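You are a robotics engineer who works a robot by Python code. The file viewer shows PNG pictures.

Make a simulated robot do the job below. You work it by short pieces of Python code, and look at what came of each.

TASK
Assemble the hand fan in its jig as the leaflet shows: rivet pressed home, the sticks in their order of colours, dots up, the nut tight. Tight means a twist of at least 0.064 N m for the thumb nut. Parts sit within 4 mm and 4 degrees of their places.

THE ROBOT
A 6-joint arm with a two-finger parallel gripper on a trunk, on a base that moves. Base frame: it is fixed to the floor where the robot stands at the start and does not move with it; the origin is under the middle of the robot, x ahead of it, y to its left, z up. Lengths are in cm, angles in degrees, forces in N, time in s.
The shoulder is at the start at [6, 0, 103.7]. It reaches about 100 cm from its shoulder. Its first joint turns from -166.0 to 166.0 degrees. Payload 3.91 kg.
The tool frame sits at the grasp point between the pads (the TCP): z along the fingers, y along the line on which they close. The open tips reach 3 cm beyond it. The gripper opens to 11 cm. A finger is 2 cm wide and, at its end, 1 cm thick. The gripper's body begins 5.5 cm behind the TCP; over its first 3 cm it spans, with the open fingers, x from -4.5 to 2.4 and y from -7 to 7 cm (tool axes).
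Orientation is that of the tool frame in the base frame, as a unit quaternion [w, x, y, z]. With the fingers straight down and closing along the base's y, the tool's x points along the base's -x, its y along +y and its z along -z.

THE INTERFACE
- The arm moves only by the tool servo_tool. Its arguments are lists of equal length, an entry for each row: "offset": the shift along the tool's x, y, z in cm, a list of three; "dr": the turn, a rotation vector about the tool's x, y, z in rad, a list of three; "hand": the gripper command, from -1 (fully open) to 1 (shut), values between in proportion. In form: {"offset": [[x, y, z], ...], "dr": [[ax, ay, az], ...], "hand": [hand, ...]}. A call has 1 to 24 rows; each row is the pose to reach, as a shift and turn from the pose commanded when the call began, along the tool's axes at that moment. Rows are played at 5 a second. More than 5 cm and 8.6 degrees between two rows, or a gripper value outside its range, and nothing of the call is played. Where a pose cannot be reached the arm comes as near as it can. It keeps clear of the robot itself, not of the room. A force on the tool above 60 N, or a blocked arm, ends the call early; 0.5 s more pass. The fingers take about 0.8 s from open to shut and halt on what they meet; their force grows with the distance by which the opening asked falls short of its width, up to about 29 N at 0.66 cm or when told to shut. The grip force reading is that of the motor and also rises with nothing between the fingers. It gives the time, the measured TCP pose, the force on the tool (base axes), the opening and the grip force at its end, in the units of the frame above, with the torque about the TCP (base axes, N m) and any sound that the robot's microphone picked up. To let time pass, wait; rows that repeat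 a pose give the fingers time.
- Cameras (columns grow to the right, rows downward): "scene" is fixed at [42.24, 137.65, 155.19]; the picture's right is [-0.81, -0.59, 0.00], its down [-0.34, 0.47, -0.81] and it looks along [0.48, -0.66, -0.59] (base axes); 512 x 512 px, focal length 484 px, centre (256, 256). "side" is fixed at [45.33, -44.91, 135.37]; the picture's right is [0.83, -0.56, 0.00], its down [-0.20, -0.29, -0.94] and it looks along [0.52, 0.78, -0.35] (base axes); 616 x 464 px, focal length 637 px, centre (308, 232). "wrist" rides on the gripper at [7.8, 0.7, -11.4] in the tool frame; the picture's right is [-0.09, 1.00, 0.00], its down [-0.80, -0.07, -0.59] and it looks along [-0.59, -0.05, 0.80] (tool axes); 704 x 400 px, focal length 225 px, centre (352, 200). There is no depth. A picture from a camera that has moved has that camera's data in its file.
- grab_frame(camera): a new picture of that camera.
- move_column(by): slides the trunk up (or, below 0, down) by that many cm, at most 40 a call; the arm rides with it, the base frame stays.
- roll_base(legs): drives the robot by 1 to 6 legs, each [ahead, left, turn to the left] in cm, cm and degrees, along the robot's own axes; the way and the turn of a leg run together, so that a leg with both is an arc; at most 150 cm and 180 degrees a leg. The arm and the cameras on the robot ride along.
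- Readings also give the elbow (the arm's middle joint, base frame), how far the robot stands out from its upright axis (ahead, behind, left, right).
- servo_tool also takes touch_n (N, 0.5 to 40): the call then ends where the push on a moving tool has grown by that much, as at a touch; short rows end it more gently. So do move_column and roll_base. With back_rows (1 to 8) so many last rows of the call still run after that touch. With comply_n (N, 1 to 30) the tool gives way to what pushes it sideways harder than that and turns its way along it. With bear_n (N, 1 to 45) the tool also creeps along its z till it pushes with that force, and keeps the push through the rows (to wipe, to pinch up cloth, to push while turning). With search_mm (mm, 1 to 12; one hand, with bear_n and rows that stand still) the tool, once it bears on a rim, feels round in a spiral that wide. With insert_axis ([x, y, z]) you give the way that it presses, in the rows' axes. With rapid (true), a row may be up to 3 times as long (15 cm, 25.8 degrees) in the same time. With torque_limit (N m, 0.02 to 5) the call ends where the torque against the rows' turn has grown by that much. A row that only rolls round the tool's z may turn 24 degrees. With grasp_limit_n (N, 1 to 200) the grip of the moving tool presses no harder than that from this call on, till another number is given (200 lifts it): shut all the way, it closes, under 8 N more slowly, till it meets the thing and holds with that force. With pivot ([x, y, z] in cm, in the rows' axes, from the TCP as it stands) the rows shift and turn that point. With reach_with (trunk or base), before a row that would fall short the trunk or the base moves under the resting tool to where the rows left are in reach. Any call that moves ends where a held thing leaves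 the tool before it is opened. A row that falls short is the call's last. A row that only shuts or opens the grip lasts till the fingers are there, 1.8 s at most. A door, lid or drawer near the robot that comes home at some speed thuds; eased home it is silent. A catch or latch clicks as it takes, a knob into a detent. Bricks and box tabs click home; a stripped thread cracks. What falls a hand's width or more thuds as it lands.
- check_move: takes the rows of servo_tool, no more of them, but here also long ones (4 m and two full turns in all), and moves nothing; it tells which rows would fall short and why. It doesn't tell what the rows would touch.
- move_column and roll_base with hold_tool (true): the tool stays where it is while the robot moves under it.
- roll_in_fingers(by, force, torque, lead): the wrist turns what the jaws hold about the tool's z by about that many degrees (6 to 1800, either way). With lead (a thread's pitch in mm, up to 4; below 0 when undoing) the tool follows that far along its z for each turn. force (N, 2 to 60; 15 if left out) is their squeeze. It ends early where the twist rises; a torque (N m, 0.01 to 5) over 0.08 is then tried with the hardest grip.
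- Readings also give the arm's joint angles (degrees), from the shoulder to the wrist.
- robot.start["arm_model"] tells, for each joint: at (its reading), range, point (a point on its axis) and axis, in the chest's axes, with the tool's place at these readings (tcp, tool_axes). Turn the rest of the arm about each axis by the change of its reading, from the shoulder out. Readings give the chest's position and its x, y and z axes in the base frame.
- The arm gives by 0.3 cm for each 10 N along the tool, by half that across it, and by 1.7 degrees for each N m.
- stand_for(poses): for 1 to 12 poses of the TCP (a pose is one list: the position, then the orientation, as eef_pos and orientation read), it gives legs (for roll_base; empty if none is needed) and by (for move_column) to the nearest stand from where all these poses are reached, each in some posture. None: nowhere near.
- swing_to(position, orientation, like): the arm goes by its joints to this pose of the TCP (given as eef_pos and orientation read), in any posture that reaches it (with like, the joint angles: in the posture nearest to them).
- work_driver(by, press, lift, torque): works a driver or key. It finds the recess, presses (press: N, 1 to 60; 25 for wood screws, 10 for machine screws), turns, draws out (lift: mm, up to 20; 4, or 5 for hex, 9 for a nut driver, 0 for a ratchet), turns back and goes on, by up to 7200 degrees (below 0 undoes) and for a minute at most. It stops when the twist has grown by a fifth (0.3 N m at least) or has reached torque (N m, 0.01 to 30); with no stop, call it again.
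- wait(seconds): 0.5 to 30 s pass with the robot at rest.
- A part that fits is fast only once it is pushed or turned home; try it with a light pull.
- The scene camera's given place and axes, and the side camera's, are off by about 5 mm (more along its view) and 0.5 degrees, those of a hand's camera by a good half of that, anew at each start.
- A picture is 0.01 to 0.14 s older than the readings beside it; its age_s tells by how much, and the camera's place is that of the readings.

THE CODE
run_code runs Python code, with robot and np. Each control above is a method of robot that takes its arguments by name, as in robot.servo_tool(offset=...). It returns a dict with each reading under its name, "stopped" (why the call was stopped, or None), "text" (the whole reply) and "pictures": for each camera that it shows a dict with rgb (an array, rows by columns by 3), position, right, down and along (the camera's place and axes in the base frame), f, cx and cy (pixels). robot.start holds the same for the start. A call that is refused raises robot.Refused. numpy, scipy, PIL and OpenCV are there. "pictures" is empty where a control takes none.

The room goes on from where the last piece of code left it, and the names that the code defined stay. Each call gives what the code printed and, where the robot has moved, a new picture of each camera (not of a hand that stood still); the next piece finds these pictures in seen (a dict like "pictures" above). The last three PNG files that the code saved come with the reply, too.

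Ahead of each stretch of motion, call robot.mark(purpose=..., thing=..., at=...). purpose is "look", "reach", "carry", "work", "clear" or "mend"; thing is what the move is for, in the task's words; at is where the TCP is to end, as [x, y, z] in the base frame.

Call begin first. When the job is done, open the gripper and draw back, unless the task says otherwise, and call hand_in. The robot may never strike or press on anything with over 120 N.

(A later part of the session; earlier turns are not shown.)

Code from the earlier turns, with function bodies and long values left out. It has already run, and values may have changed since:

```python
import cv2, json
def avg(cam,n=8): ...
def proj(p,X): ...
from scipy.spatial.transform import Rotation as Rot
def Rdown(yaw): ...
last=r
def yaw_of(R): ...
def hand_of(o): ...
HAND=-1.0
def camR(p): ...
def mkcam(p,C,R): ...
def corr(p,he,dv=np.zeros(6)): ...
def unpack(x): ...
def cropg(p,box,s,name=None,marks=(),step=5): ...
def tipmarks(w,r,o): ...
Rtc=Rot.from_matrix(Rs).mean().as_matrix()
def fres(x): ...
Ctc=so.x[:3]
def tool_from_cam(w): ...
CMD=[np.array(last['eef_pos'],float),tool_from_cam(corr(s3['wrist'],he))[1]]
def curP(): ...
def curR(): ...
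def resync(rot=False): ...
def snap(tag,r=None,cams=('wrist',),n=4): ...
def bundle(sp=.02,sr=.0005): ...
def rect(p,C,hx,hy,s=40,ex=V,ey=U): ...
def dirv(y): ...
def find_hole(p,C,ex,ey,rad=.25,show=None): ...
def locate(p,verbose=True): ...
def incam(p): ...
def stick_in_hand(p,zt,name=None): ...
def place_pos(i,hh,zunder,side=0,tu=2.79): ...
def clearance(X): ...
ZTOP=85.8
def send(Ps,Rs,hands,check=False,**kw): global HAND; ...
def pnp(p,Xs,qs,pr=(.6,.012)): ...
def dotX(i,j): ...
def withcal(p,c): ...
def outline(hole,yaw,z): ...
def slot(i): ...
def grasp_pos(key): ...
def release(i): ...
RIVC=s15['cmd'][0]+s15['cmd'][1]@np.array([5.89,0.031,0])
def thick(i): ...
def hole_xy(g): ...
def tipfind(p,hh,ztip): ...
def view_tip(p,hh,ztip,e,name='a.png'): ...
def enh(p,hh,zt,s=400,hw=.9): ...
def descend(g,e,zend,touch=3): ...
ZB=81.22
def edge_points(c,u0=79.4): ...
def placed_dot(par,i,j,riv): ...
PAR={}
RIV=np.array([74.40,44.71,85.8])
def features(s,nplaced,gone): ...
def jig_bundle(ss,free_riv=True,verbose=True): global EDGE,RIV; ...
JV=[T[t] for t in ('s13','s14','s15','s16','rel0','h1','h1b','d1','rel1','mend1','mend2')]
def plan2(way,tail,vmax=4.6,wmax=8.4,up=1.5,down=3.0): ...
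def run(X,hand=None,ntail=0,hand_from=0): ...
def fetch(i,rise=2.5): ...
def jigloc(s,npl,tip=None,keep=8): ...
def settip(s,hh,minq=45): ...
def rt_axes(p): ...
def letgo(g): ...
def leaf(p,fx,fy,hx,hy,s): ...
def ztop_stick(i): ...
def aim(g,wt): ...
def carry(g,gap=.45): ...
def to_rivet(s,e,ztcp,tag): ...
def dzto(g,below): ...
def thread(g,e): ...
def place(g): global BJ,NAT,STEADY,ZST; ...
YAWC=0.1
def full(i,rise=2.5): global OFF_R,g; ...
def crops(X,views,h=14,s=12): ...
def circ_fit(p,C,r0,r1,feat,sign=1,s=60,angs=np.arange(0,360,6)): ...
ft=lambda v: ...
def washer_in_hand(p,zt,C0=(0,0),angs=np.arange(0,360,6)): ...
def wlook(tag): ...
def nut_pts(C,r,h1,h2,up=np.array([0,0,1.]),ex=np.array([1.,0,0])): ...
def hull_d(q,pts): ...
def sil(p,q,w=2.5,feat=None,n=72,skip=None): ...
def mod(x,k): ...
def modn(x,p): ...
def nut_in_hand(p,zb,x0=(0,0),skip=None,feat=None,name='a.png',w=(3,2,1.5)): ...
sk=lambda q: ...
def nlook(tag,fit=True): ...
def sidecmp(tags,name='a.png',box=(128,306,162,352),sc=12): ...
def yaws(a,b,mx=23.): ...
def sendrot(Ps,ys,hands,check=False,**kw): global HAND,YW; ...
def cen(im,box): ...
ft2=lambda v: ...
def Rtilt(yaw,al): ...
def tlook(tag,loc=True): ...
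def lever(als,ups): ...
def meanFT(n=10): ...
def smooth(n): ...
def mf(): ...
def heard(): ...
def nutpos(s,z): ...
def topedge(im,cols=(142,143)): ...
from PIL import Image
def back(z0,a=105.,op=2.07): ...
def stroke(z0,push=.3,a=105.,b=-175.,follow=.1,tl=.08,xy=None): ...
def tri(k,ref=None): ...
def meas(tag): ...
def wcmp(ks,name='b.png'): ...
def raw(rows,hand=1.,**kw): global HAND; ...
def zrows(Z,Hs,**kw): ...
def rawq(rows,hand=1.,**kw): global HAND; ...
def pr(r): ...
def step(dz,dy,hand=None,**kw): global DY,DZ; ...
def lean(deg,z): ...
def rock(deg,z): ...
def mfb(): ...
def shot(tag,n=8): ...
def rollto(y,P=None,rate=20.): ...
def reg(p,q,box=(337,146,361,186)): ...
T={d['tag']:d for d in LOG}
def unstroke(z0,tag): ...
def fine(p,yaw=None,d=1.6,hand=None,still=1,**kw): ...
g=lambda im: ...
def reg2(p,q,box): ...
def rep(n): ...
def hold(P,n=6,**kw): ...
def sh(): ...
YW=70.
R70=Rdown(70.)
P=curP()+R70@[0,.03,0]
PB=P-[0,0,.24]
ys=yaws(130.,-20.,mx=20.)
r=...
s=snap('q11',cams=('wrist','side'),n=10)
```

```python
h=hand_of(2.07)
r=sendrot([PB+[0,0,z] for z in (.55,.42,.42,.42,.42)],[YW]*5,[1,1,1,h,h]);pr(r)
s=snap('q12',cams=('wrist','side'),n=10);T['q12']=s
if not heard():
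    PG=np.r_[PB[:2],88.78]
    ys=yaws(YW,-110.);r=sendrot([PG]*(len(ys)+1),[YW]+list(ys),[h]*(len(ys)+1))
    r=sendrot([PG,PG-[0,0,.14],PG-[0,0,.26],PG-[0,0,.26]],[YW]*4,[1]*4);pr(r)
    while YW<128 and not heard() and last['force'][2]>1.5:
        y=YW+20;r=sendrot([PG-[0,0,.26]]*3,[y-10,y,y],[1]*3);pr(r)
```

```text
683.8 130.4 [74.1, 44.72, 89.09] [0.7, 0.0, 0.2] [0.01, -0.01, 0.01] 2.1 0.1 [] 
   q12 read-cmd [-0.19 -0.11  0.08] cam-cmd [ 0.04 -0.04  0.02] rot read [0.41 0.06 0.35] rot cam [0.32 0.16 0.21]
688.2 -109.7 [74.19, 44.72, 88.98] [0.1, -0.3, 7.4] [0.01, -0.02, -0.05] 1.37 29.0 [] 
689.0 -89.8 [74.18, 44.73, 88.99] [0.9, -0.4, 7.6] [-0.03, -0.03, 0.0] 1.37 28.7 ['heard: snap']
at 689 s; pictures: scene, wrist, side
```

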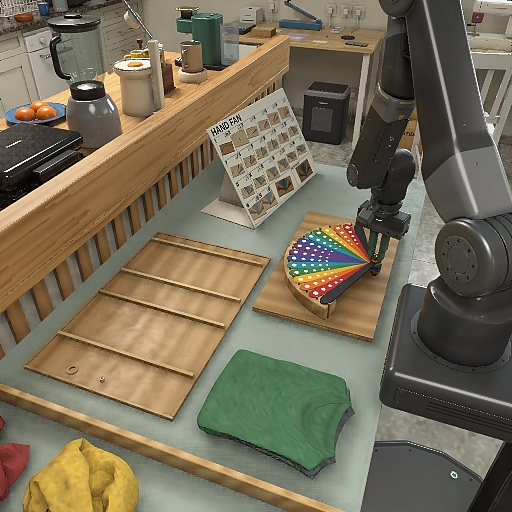

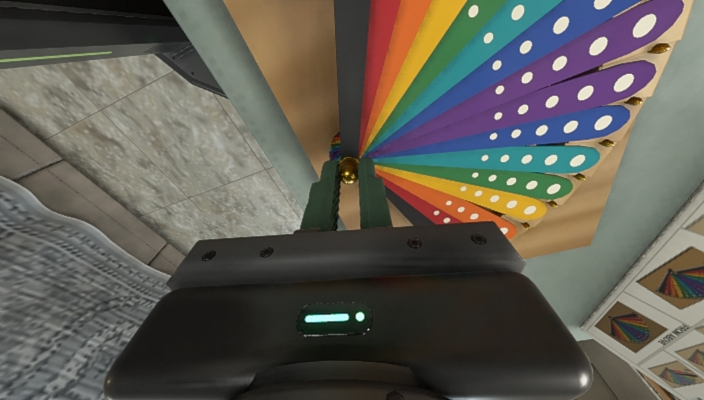

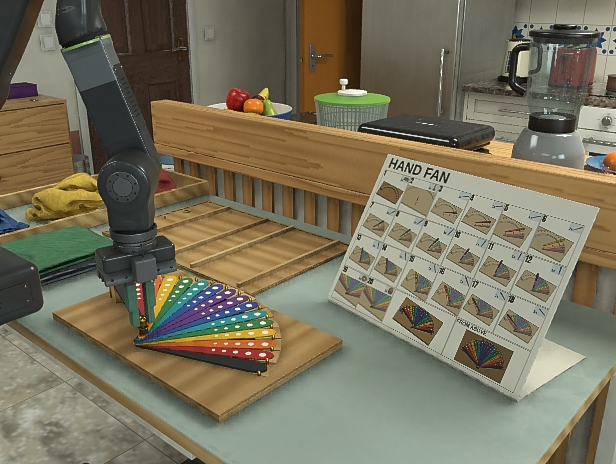

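```python
robot.mark(purpose='work',thing='thumb nut',at=(PG-[0,0,.1]).tolist())
PP=PG-[0,0,.26]
r=sendrot([PP]*4,[YW]*4,[1]*4);print(mfb())
while YW>-195 and not heard():
    y=YW-18;r=sendrot([PP]*6,[y+12,y+6,y,y,y,y],[1]*6);pr(r);print('   ',mfb())
```

```text
[ 0.11 -0.76  7.4 ]
691.1 -107.8 [74.18, 44.71, 88.96] [-0.8, 0.1, 6.5] [0.02, -0.02, -0.01] 1.37 29.3 ['heard: pop'] 
    [ 0.45 -0.13  7.  ]
at 691 s; pictures: scene, wrist, side
```

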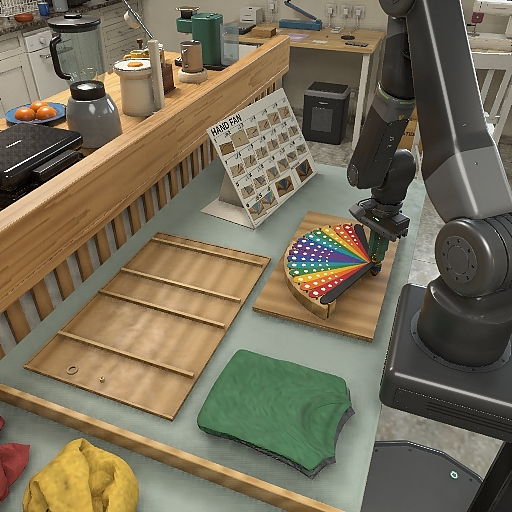

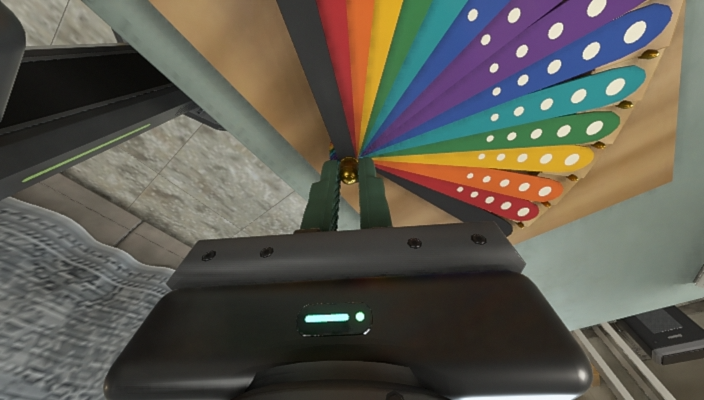

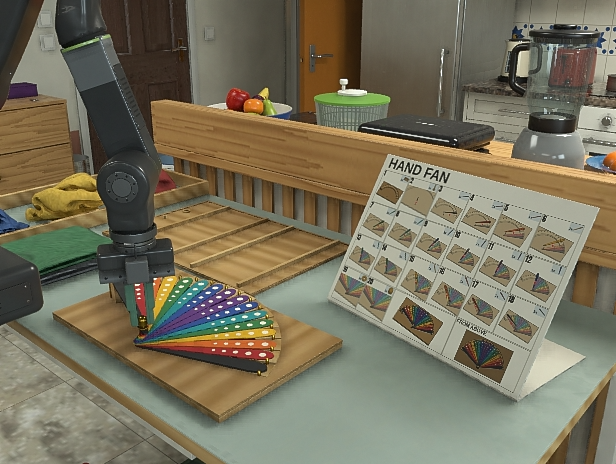

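```python
robot.mark(purpose='mend',thing='rivet',at=PP.tolist())
CMD[1]=Rot.from_rotvec(np.radians([.25,.1,0])).as_matrix()@CMD[1]
y0=YW;r=send([PP]*2,[Rdown(y0+4),Rdown(y0+8)],[1]*2);YW=y0+8;pr(r)
CAL=[]
while YW<125:
    y=min(YW+23,130);r=sendrot([PP]*5,[(y+YW)/2,y,y,y,y],[1]*5);f=mfb();CAL.append((y,f,PP.copy()))
    print(round(y),f,mf().round(2),r['ft_torque'],r['eef_pos'],heard())
```

```text
692.0 -99.8 [74.26, 44.75, 88.94] [1.3, -0.9, 7.4] [0.02, -0.01, -0.02] 1.36 29.3 [] 
-77 [-0.09  0.13  7.37] [ 0.15 -0.06 -7.37] [-0.01, 0.02, -0.01] [74.24, 44.74, 88.93] []
-54 [-0.02 -0.38  7.39] [-0.3  -0.24 -7.39] [0.0, 0.02, -0.02] [74.24, 44.73, 88.94] []
-31 [ 0.02 -0.21  7.44] [-0.13 -0.17 -7.44] [0.03, 0.03, -0.01] [74.23, 44.72, 88.93] []
-8 [ 0.25 -0.04  6.92] [-0.25 -0.   -6.92] [-0.04, 0.04, -0.03] [74.18, 44.83, 89.06] []
15 [-0.22  0.04  4.69] [ 0.2   0.1  -4.69] [0.01, 0.01, -0.02] [74.24, 44.92, 88.96] []
38 [0.41 0.   7.4 ] [-0.32 -0.25 -7.4 ] [0.04, -0.05, 0.02] [74.13, 44.7, 88.88] []
61 [0.43 0.24 7.05] [-0.42 -0.26 -7.05] [0.01, -0.03, -0.02] [74.15, 44.68, 88.88] []
84 [ 0.02 -0.14  4.41] [ 0.14 -0.03 -4.41] [-0.02, -0.01, -0.01] [74.16, 44.66, 88.89] []
107 [0.28 0.33 7.39] [-0.23 -0.36 -7.39] [0.01, -0.04, -0.03] [74.15, 44.69, 88.87] []
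130 [-0.13 -0.1   4.72] [-0.01  0.16 -4.72] [-0.02, 0.02, 0.02] [74.18, 44.67, 88.88] []
at 703 s; pictures: scene, wrist, side
```

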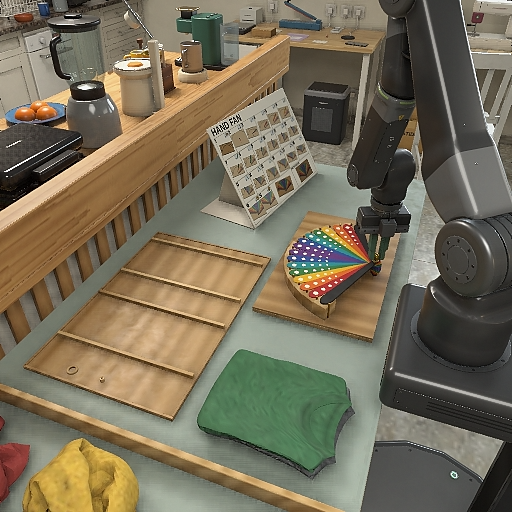

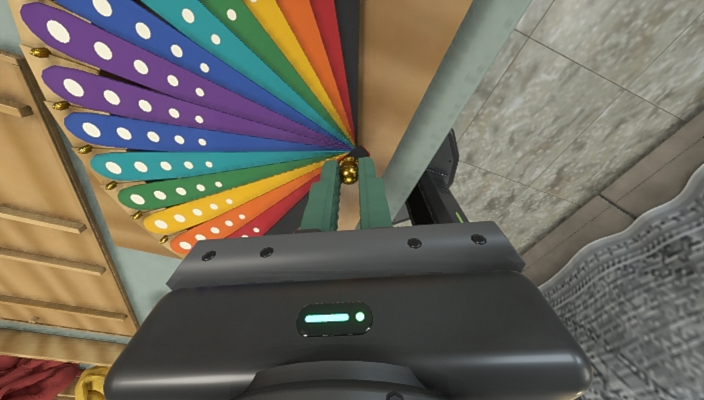

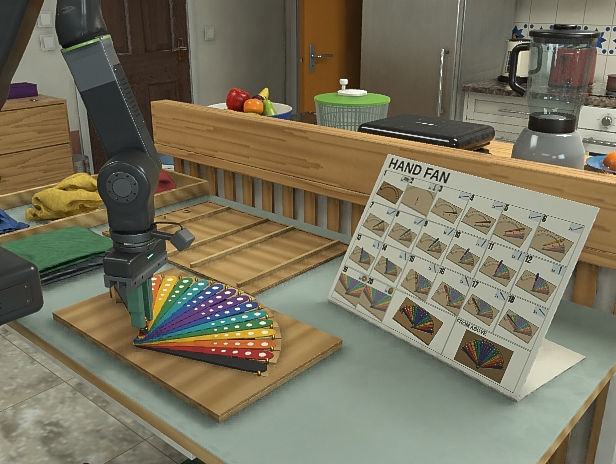

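```python
for dz in [.11,.22,.33]:
    r=sendrot([PP-[0,0,dz]]*4,[YW]*4,[1]*4);pr(r);print('  ',mfb())
    if heard() or mfb()[2]>12.5: break
```

```text
703.8 130.2 [74.13, 44.73, 88.86] [-0.4, -0.1, 10.5] [-0.03, 0.01, -0.01] 1.36 28.8 [] 
   [ 0.22 -0.42  9.48]
704.7 130.2 [74.14, 44.72, 88.83] [0.2, 0.5, 12.4] [0.01, 0.01, 0.03] 1.37 29.0 [] 
   [-0.28 -0.26 12.85]
at 705 s; pictures: scene, wrist, side
```

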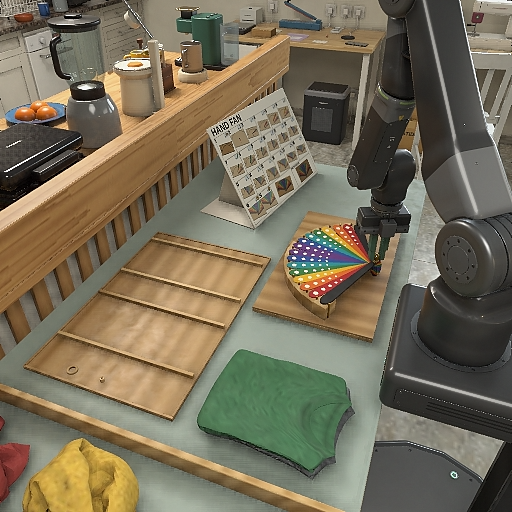

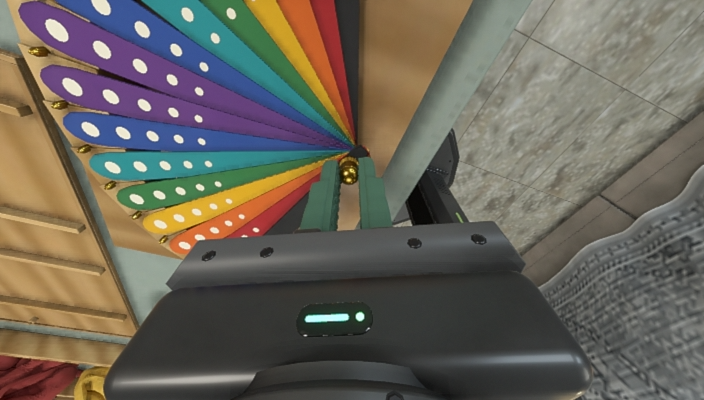

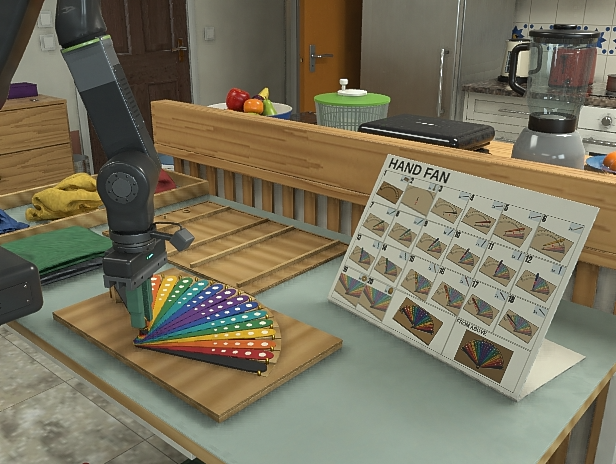

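```python
r=sendrot([PP+[0,0,z] for z in (.05,.28,.45,.45,.45,.45,.45,.45,.45)],[YW]*9,[1]*9);pr(r);print('  ',mfb())
s=snap('q13',cams=('wrist','side'),n=10);T['q13']=s;jigloc(s,16);JV.pop()
wcmp(['q11','q12','q13']);sidecmp(['q11','q12','q13'],sc=14)
```

```text
706.6 130.2 [74.12, 44.74, 89.07] [0.0, -0.5, -0.6] [-0.01, -0.01, 0.02] 1.37 29.2 [] 
   [ 0.18 -0.06 -0.11]
   q13 read-cmd [-0.17 -0.09  0.1 ] cam-cmd [-0.   -0.1  -0.14] rot read [ 0.21 -0.1   0.2 ] rot cam [ 0.12 -0.13  0.07]
   jig q13 n 0 14 41 true-cmd [ 0.01 -0.21 -0.12] rot [-0.13 -0.3   0.36] rivet in tool [-0.013 -0.021  3.145]
at 707 s; pictures: scene, wrist, side, b.png, a.png
```

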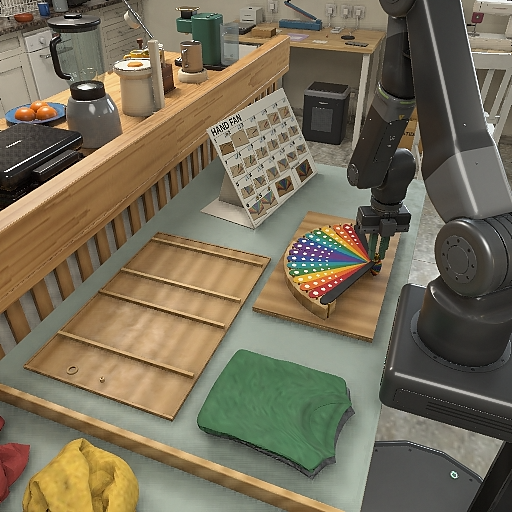

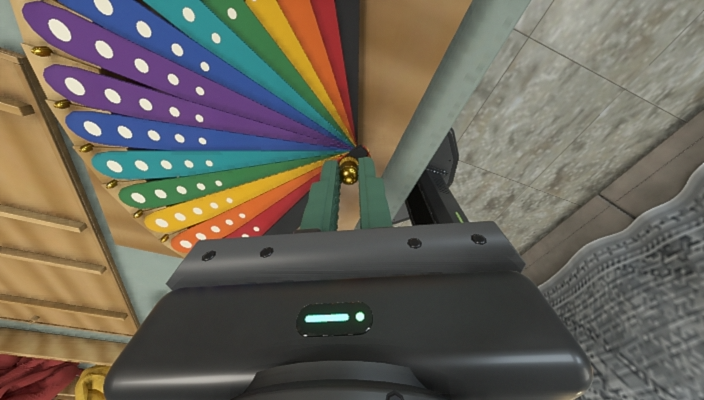

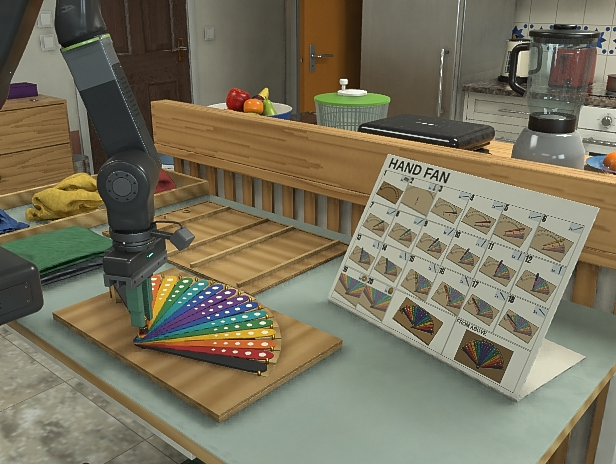

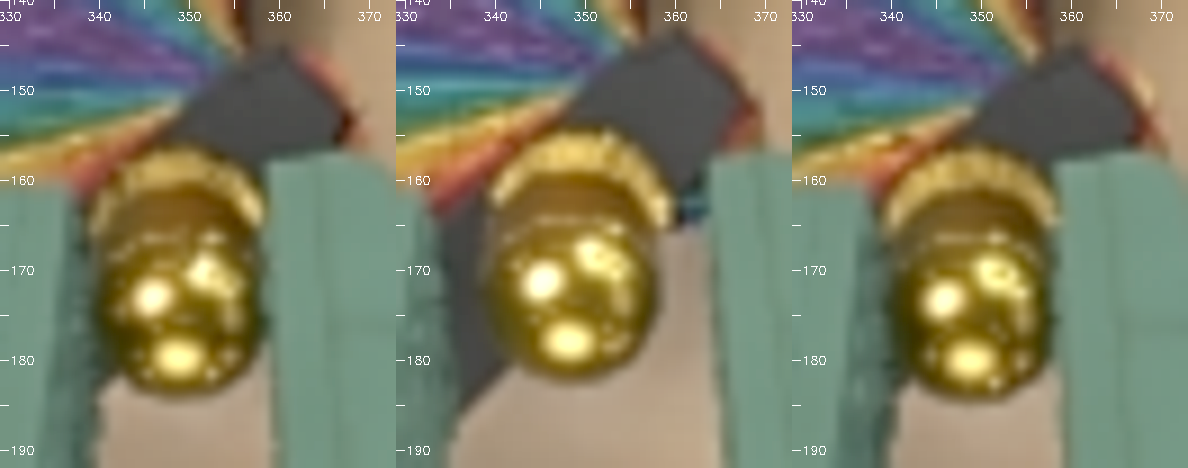

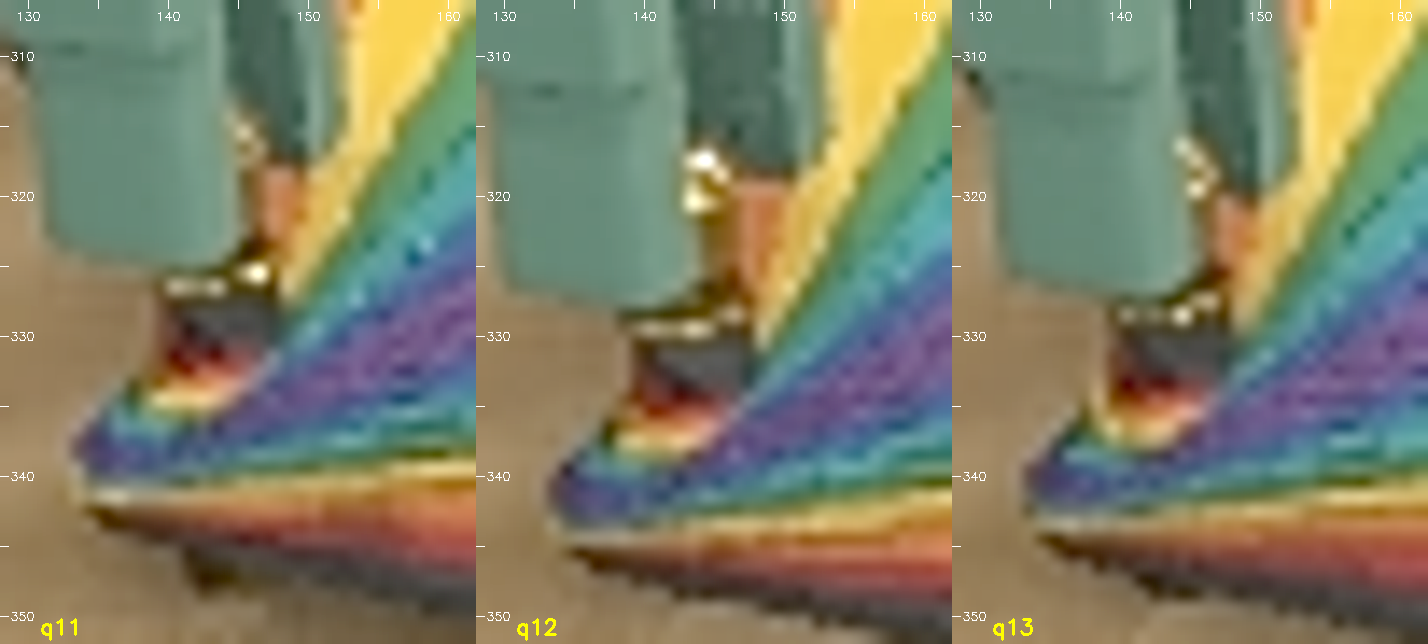

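```python
print(YAWC if 'YAWC' in globals() else None);print(PAR);print(RIVC,ZB,ZTOP if np.ndim(ZTOP)==0 else np.array(ZTOP).round(2))
s=T['q5'];s2=T['q4'];jigloc(s2,16);JV.pop()
P,Rr=s2['true']
cam=mkcam(s2['wrist'],P+Rr@Ctc,Rr@Rtc)
def ortho(cam,z,c,half=7,sc=60):
    n=int(2*half*sc);uu,vv=np.meshgrid(np.linspace(-half,half,n),np.linspace(half,-half,n))
    W=np.stack([c[0]+uu,c[1]+vv,np.full_like(uu,z)],-1).reshape(-1,3);q=proj(cam,W).reshape(n,n,2).astype(np.float32)-.5
    im=cv2.remap(cam['rgb'],q[...,0],q[...,1],cv2.INTER_CUBIC)
    for k in range(-half,half+1):
        cv2.line(im,(int((k+half)*sc),0),(int((k+half)*sc),n),(255,255,255),1) if k%2==0 else None
        cv2.line(im,(0,int((k+half)*sc)),(n,int((k+half)*sc)),(255,255,255),1) if k%2==0 else None
    return im
Image.fromarray(ortho(cam,ZB+.2,RIV,half=8,sc=55)).save('a.png')
```

```text
0.1
{1: array([ 0.054,  0.025, -0.476,  0.017, -0.013]), 2: array([-0.019,  0.07 , -1.038,  0.009,  0.   ]), 3: array([-0.034,  0.028,  0.424,  0.011,  0.007]), 4: array([ 0.054,  0.026, -0.25 ,  0.009,  0.026]), 5: array([ 0.006,  0.005, -0.225,  0.064, -0.02 ]), 6: array([0.027, 0.023, 0.419, 0.048, 0.009]), 7: array([ 0.018,  0.018, -0.216,  0.039,  0.014]), 8: array([0.018, 0.011, 0.471, 0.043, 0.015]), 9: array([ 0.02 , -0.01 ,  0.061,  0.026,  0.036]), 10: array([ 0.   , -0.019,  0.147,  0.06 ,  0.019]), 11: array([ 0.003, -0.019,  0.293,  0.049,  0.   ]), 12: array([ 0.013, -0.01 ,  0.084,  0.011,  0.027]), 13: array([ 0.005, -0.016, -0.002,  0.028,  0.016]), 14: array([-0.019, -0.001, -0.24 ,  0.002, -0.003])}
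[74.143 44.58  86.04 ] 81.22 85.8
   jig q4 n 0 41 10 true-cmd [ 0.1  -0.09 -0.17] rot [0.32 0.19 0.25] rivet in tool [ 0.134 -0.013  2.607]
at 707 s; pictures: a.png
```

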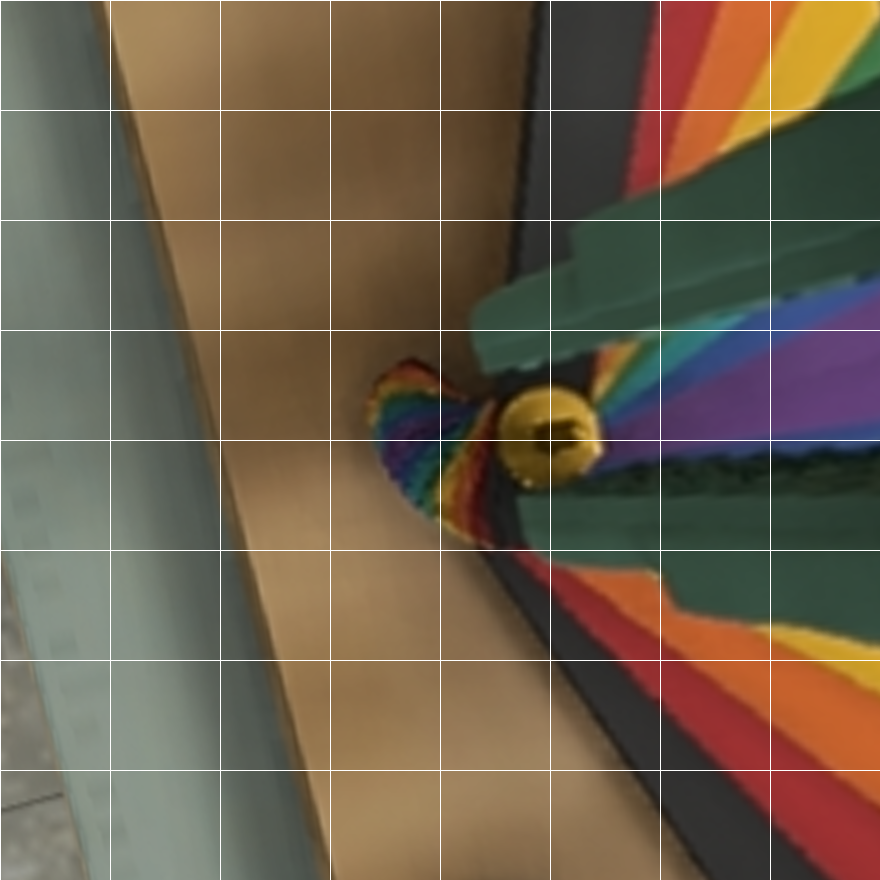

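```python
h=hand_of(2.2);Pn=PP+[0,0,.22]
robot.mark(purpose='clear',thing='thumb nut',at=(Pn+[0,0,1.4]).tolist())
r=sendrot([Pn,Pn,Pn,Pn],[YW]*4,[1,1,h,h]);pr(r)
GA=np.radians(-55.);gd=np.array([np.cos(GA),np.sin(GA),0]);gn_=np.array([np.sin(GA),-np.cos(GA),0])
ERRJ=np.array([.04,-.14,0])
GP=np.r_[RIV[:2],0]+3.8*gd+(.68+1.0+.55)*gn_-ERRJ
robot.mark(purpose='mend',thing='rivet',at=(GP+[0,0,84.35]).tolist())
way=[[Pn[0],Pn[1],90.3,YW],[GP[0],GP[1],90.2,80],[GP[0],GP[1],86.5,38],[GP[0],GP[1],84.75,35]]
X=plan2(way,[.4,.2],vmax=2.0,up=1.5,down=3)
for x_ in X: print((x_[:3]-np.r_[RIV[:2],3.25]).round(1),round(x_[3]),end=' ')
Rs=[Rdown(y) for y in X[:,3]];hs=[h if i<5 else hand_of(.05) for i in range(len(X))]
t=send(X[:,:3],Rs,hs,check=True);print(t);assert t.startswith('every')
r=send(X[:,:3],Rs,hs);YW=35.;R35=Rdown(35.);pr(r)
s=snap('g0',cams=('wrist','side'),n=8);T['g0']=s
Image.fromarray(g(np.hstack([cropg(s['wrist'],(290,130,420,230),7),cropg(s['side'],(110,290,210,390),7)]))).save('a.png')
```

```text
707.8 130.5 [74.26, 44.74, 88.93] [-0.1, -0.1, 0.0] [0.02, -0.01, 0.0] 2.29 0.1 [] 
[-0.   0.2 86. ] 130 [ 0.  -0.3 86.8] 125 [ 0.1 -1.  87. ] 117 [ 0.1 -1.7 87. ] 109 [ 0.2 -2.4 87. ] 101 [ 0.2 -3.  86.9] 93 [ 0.3 -3.5 86.6] 85 [ 0.3 -3.9 86.3] 77 [ 0.3 -4.1 85.9] 69 [ 0.3 -4.2 85.3] 61 [ 0.3 -4.3 84.5] 53 [ 0.3 -4.3 83.7] 45 [ 0.3 -4.3 82.9] 39 [ 0.3 -4.3 82.1] 36 [ 0.3 -4.3 81.7] 35 [ 0.3 -4.3 81.5] 35 every row is in reach
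711.3 35.5 [74.53, 40.37, 84.89] [-1.4, -0.4, 0.5] [-0.03, 0.01, 0.0] 0.01 19.5 [] 
   g0 read-cmd [-0.11 -0.02  0.14] cam-cmd [ 0.05 -0.08  0.1 ] rot read [0.11 0.03 0.53] rot cam [0.17 0.16 0.35]
at 711 s; pictures: scene, wrist, side, a.png
```

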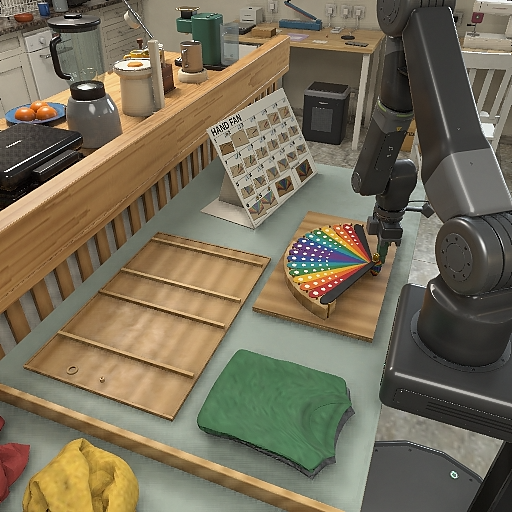

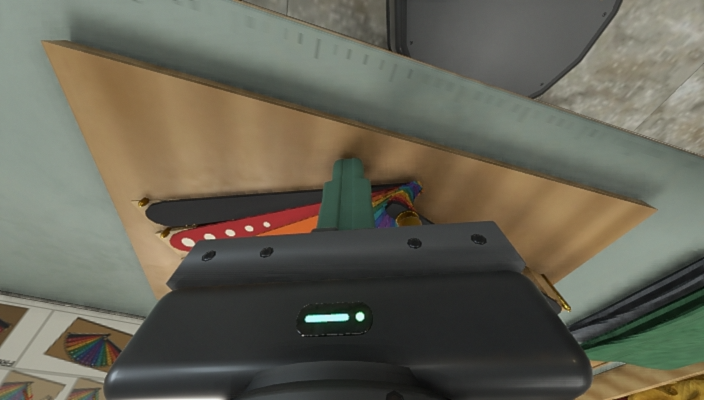

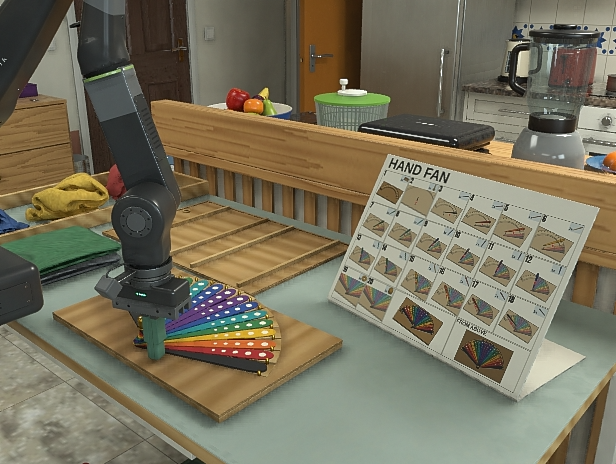

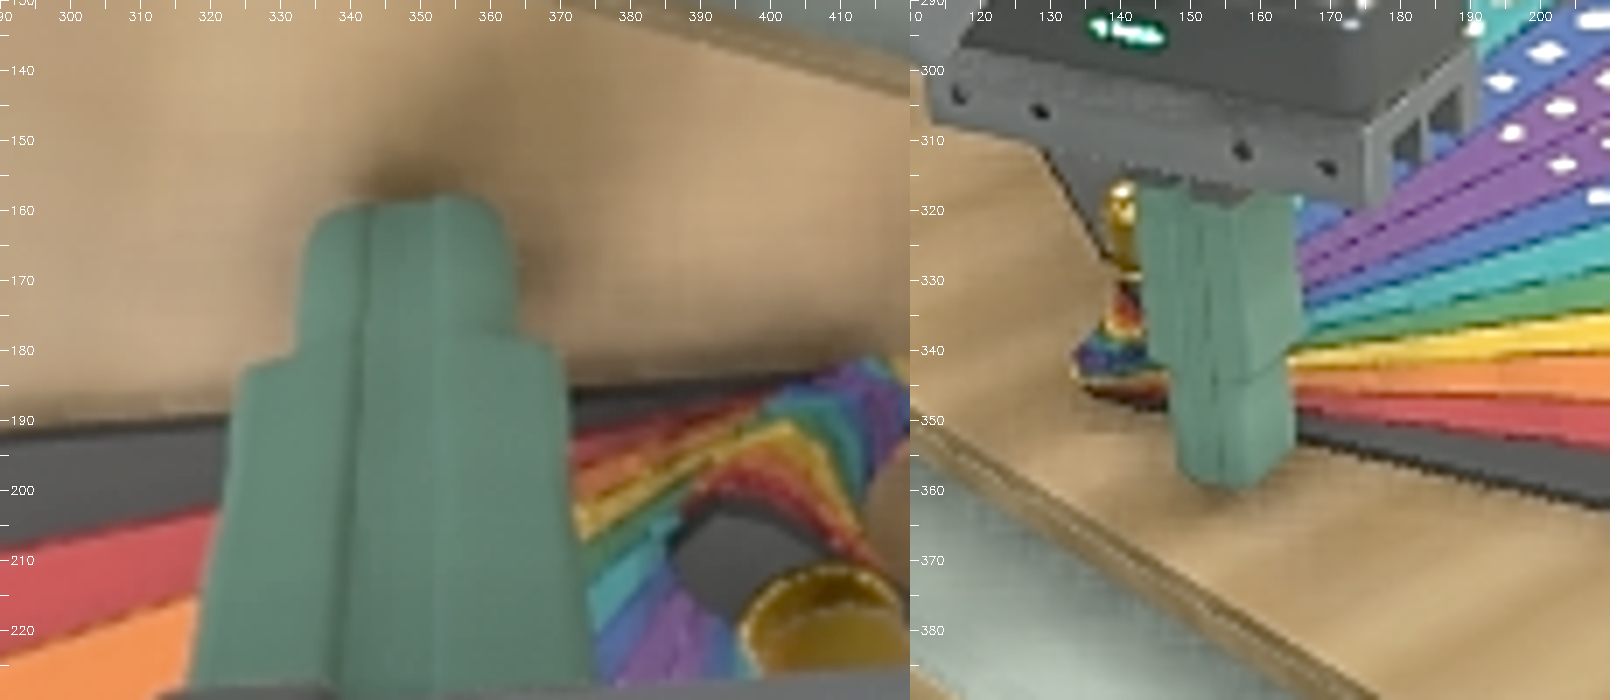

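```python
zt_=84.42
r=send([GP+[0,0,z] for z in (84.55,zt_,zt_,zt_,zt_)],[R35]*5,[HAND]*5);print(mf().round(2),r['eef_pos'])
if -mf()[2]<.8:
    zt_-=.11;r=send([GP+[0,0,zt_]]*4,[R35]*4,[HAND]*4);print(mf().round(2),r['eef_pos'])
s0=avg('wrist',6)[0]
for d in [.35,.5,.62,.74,.86,.98,1.1,1.22,1.34]:
    r=send([GP+[0,0,zt_]-d*gn_]*4,[R35]*4,[HAND]*4);q=avg('wrist',4)[0]
    print(d,mf().round(2),r['eef_pos'],'board edge px',reg2(s0,q,(400,128,440,160)).round(1),heard())
    if heard() or mf()[0]>12.5: break
s=snap('g1',cams=('wrist','side'),n=8);T['g1']=s
Image.fromarray(g(np.hstack([cropg(s['wrist'],(290,130,420,230),7),cropg(s['side'],(110,290,210,390),7)]))).save('a.png')
```

```text
[ 0.03 -0.19  0.36] [74.45, 40.3, 84.7]
[ 0.11  0.05 -0.78] [74.51, 40.43, 84.62]
0.35 [ 1.32 -0.16 -1.71] [74.84, 40.58, 84.66] board edge px [ 0.1 -4.5] []
0.5 [ 1.25 -0.1  -1.57] [74.93, 40.73, 84.52] board edge px [ 0.1 -6.9] []
0.62 [ 1.57 -0.31 -1.9 ] [74.98, 40.77, 84.52] board edge px [ 0.2 -7.8] []
0.74 [ 1.08  0.29 -2.02] [75.12, 40.64, 84.65] board edge px [ 3.5 -9.1] []
0.86 [ 3.05 -0.55 -1.73] [75.19, 40.78, 84.58] board edge px [  4.1 -10. ] []
0.98 [ 3.31 -0.86 -1.74] [75.2, 40.8, 84.58] board edge px [  3.7 -10. ] []
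1.1 [ 6.58 -0.79 -1.61] [75.17, 40.88, 84.64] board edge px [  3.8 -10. ] []
1.22 [ 9.   -0.08 -1.74] [75.19, 40.9, 84.65] board edge px [  2.5 -10. ] []
1.34 [10.97 -0.45 -1.77] [75.43, 40.92, 84.68] board edge px [  3.9 -10. ] []
   g1 read-cmd [-0.3  -0.24  0.37] cam-cmd [-0.39 -0.21  0.23] rot read [0.12 0.4  0.53] rot cam [-0.04  0.59  0.43]
at 721 s; pictures: scene, wrist, side, a.png
```

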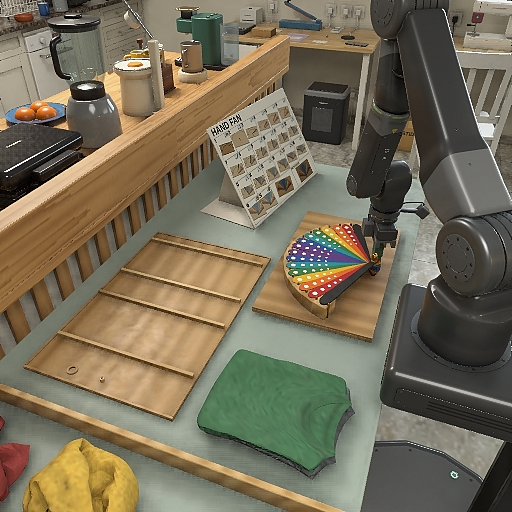

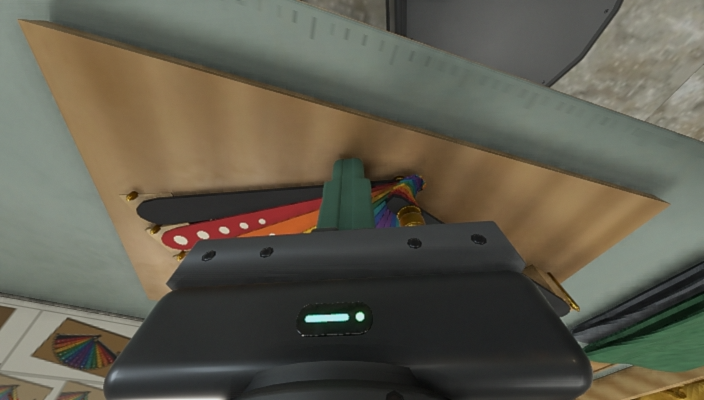

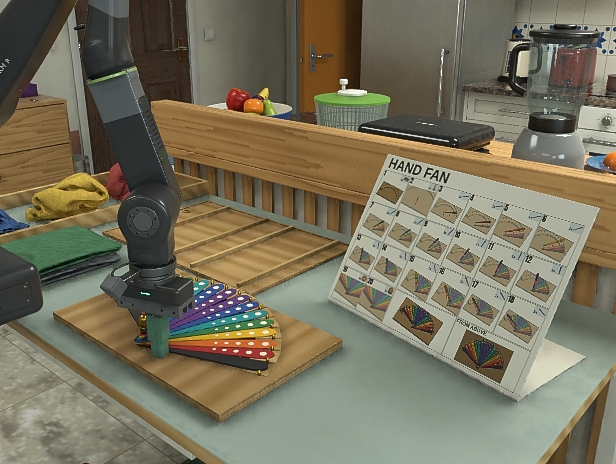

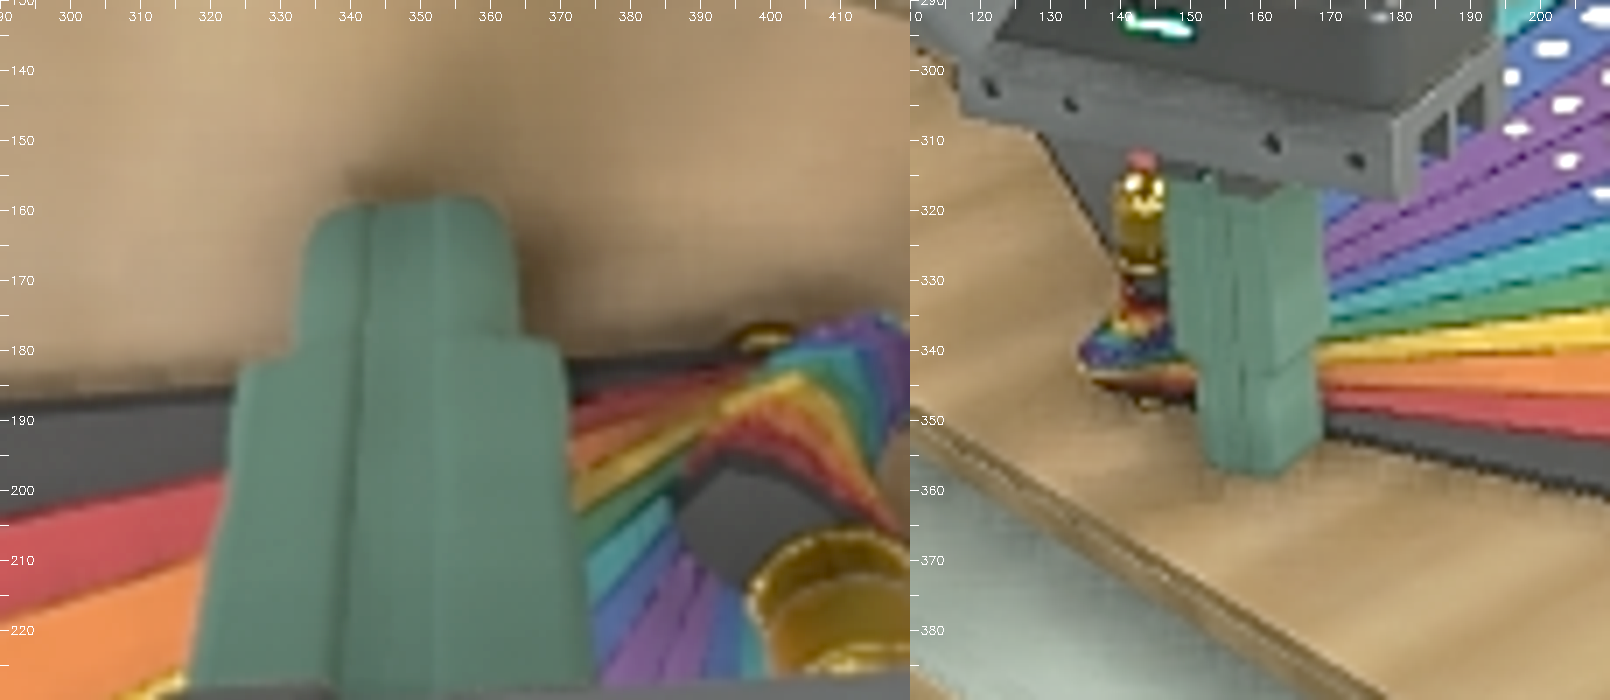

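```python
s=snap('g1',cams=('wrist','side'),n=20);T['g1']=s
Image.fromarray(g(np.hstack([cropg(T[k]['wrist'],(372,165,432,230),12) for k in ['g0','g1']]))).save('a.png')
sidecmp(['u0','g0','g1'],name='b.png',box=(129,309,159,353),sc=17)
```

```text
g1 read-cmd [-0.3  -0.24  0.37] cam-cmd [-0.39 -0.21  0.23] rot read [0.12 0.4  0.53] rot cam [-0.04  0.59  0.43]
at 721 s; pictures: a.png, b.png
```

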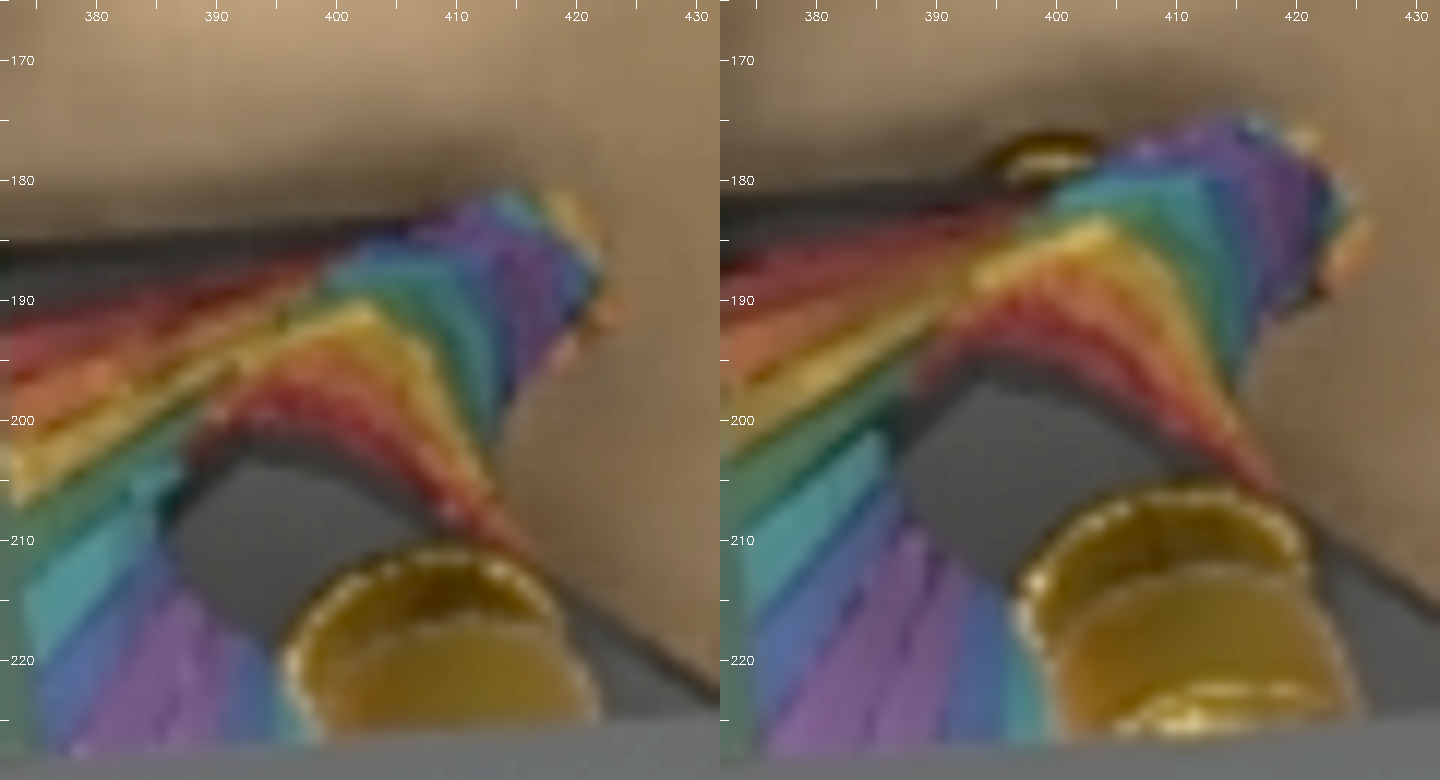

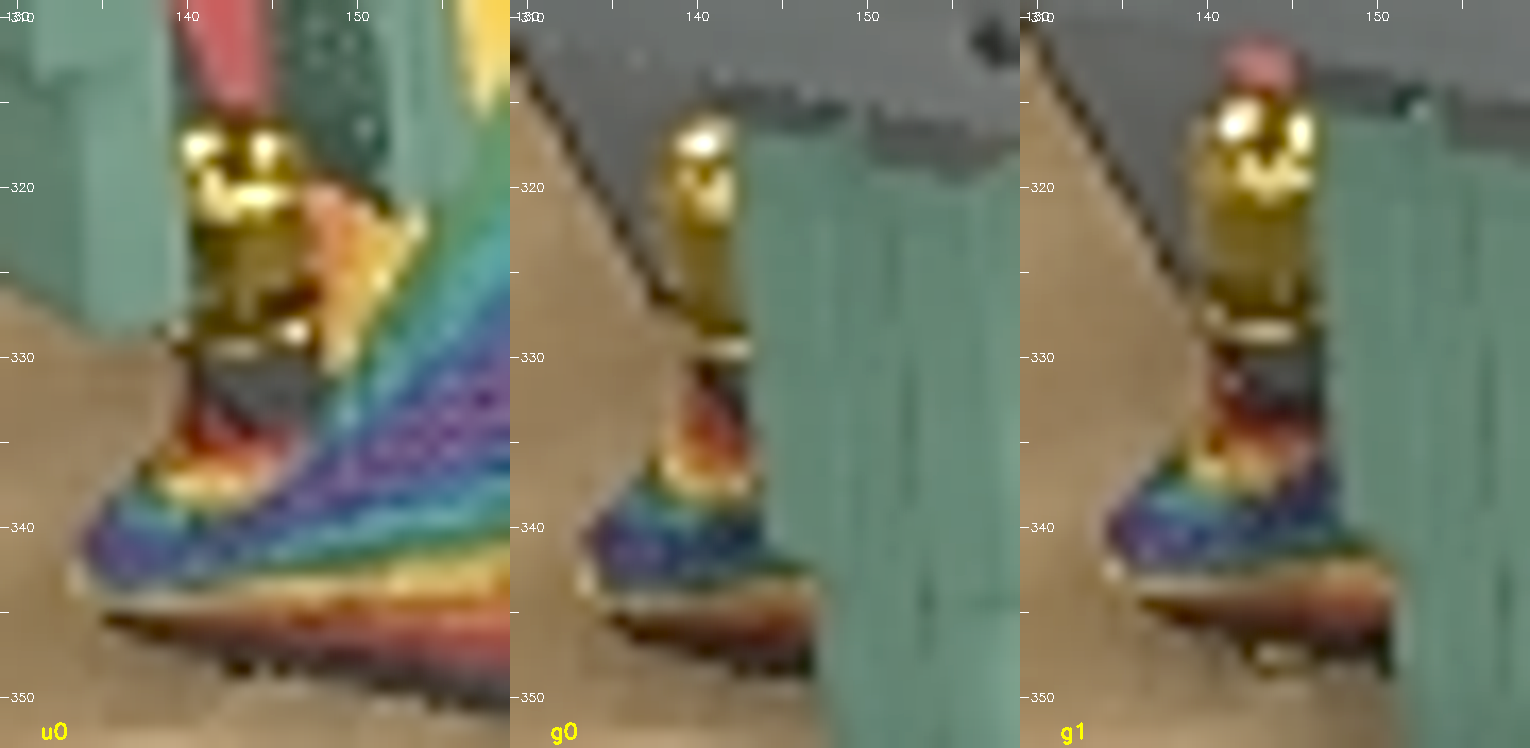

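```python
robot.mark(purpose='clear',thing='bottom guard',at=(GP+[0,0,86]).tolist())
p=GP+[0,0,zt_]
r=send([p-.9*gn_+[0,0,.03],p-.55*gn_+[0,0,.15],p-.3*gn_+[0,0,.7]],[R35]*3,[HAND]*3);pr(r)
s=snap('g2',cams=('wrist','side'),n=10);T['g2']=s
CC=np.array([74.31,44.79]);tg=np.r_[CC,88.85]
robot.mark(purpose='mend',thing='thumb nut',at=tg.tolist())
p=curP()
way=[[p[0],p[1],90.6,60],[tg[0],tg[1],90.6,118],[tg[0],tg[1],90.0,125],list(tg)+[125]]
X=plan2(way,[.4,.2],vmax=2.0,up=1.5,down=3)
for x_ in X: print((x_[:3]-np.r_[RIV[:2],3.25]).round(1),round(x_[3]),end=' ')
run(X,hand=hand_of(2.6),hand_from=4);YW=125.;print();pr(last)
s=snap('g3',cams=('wrist','side'),n=10);T['g3']=s;jigloc(s,16);JV.pop();print(nutpos(s,s['riv_tool'][2]+.3))
Image.fromarray(g(np.hstack([cropg(T['g2']['wrist'],(372,165,432,230),11)[:700],cropg(s['wrist'],(324,140,374,195),14)[:700]]))).save('a.png')
sidecmp(['u0','g0','g1','g2'],name='b.png',box=(129,309,159,353),sc=13)
```

```text
722.5 35.6 [74.77, 40.36, 85.22] [-0.7, -0.4, 0.2] [-0.04, -0.03, 0.03] 0.01 19.8 [] 
   g2 read-cmd [-0.11 -0.2   0.21] cam-cmd [ 0.03 -0.2   0.11] rot read [0.22 0.07 0.64] rot cam [0.18 0.12 0.39]
[ 0.6 -4.1 82.3] 37 [ 0.6 -4.1 83.7] 43 [ 0.5 -4.  85.2] 52 [ 0.5 -3.8 86.3] 60 [ 0.5 -3.4 86.9] 68 [ 0.4 -2.9 87.2] 76 [ 0.3 -2.3 87.3] 84 [ 0.2 -1.7 87.3] 92 [ 0.2 -1.2 87.3] 100 [ 0.1 -0.6 87.3] 108 [ 0.  -0.1 87.2] 116 [-0.   0.1 87. ] 122 [-0.   0.1 86.2] 125 [-0.   0.1 85.8] 125 [-0.   0.1 85.6] 125 
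725.9 125.2 [74.25, 44.68, 89.13] [-0.6, -0.3, -1.0] [-0.01, 0.03, -0.03] 2.63 0.0 [] 
   g3 read-cmd [-0.06 -0.11  0.28] cam-cmd [ 0.09 -0.08  0.04] rot read [-0.15 -0.05  0.23] rot cam [-0.24 -0.13  0.02]
   jig g3 n 0 13 39 true-cmd [-0.12 -0.21 -0.02] rot [-0.77 -0.27  0.27] rivet in tool [-0.011 -0.156  3.12 ]
(array([ 0.012, -0.225]), np.float64(1.4706366882167288), 29)
at 726 s; pictures: scene, wrist, side, a.png, b.png
```

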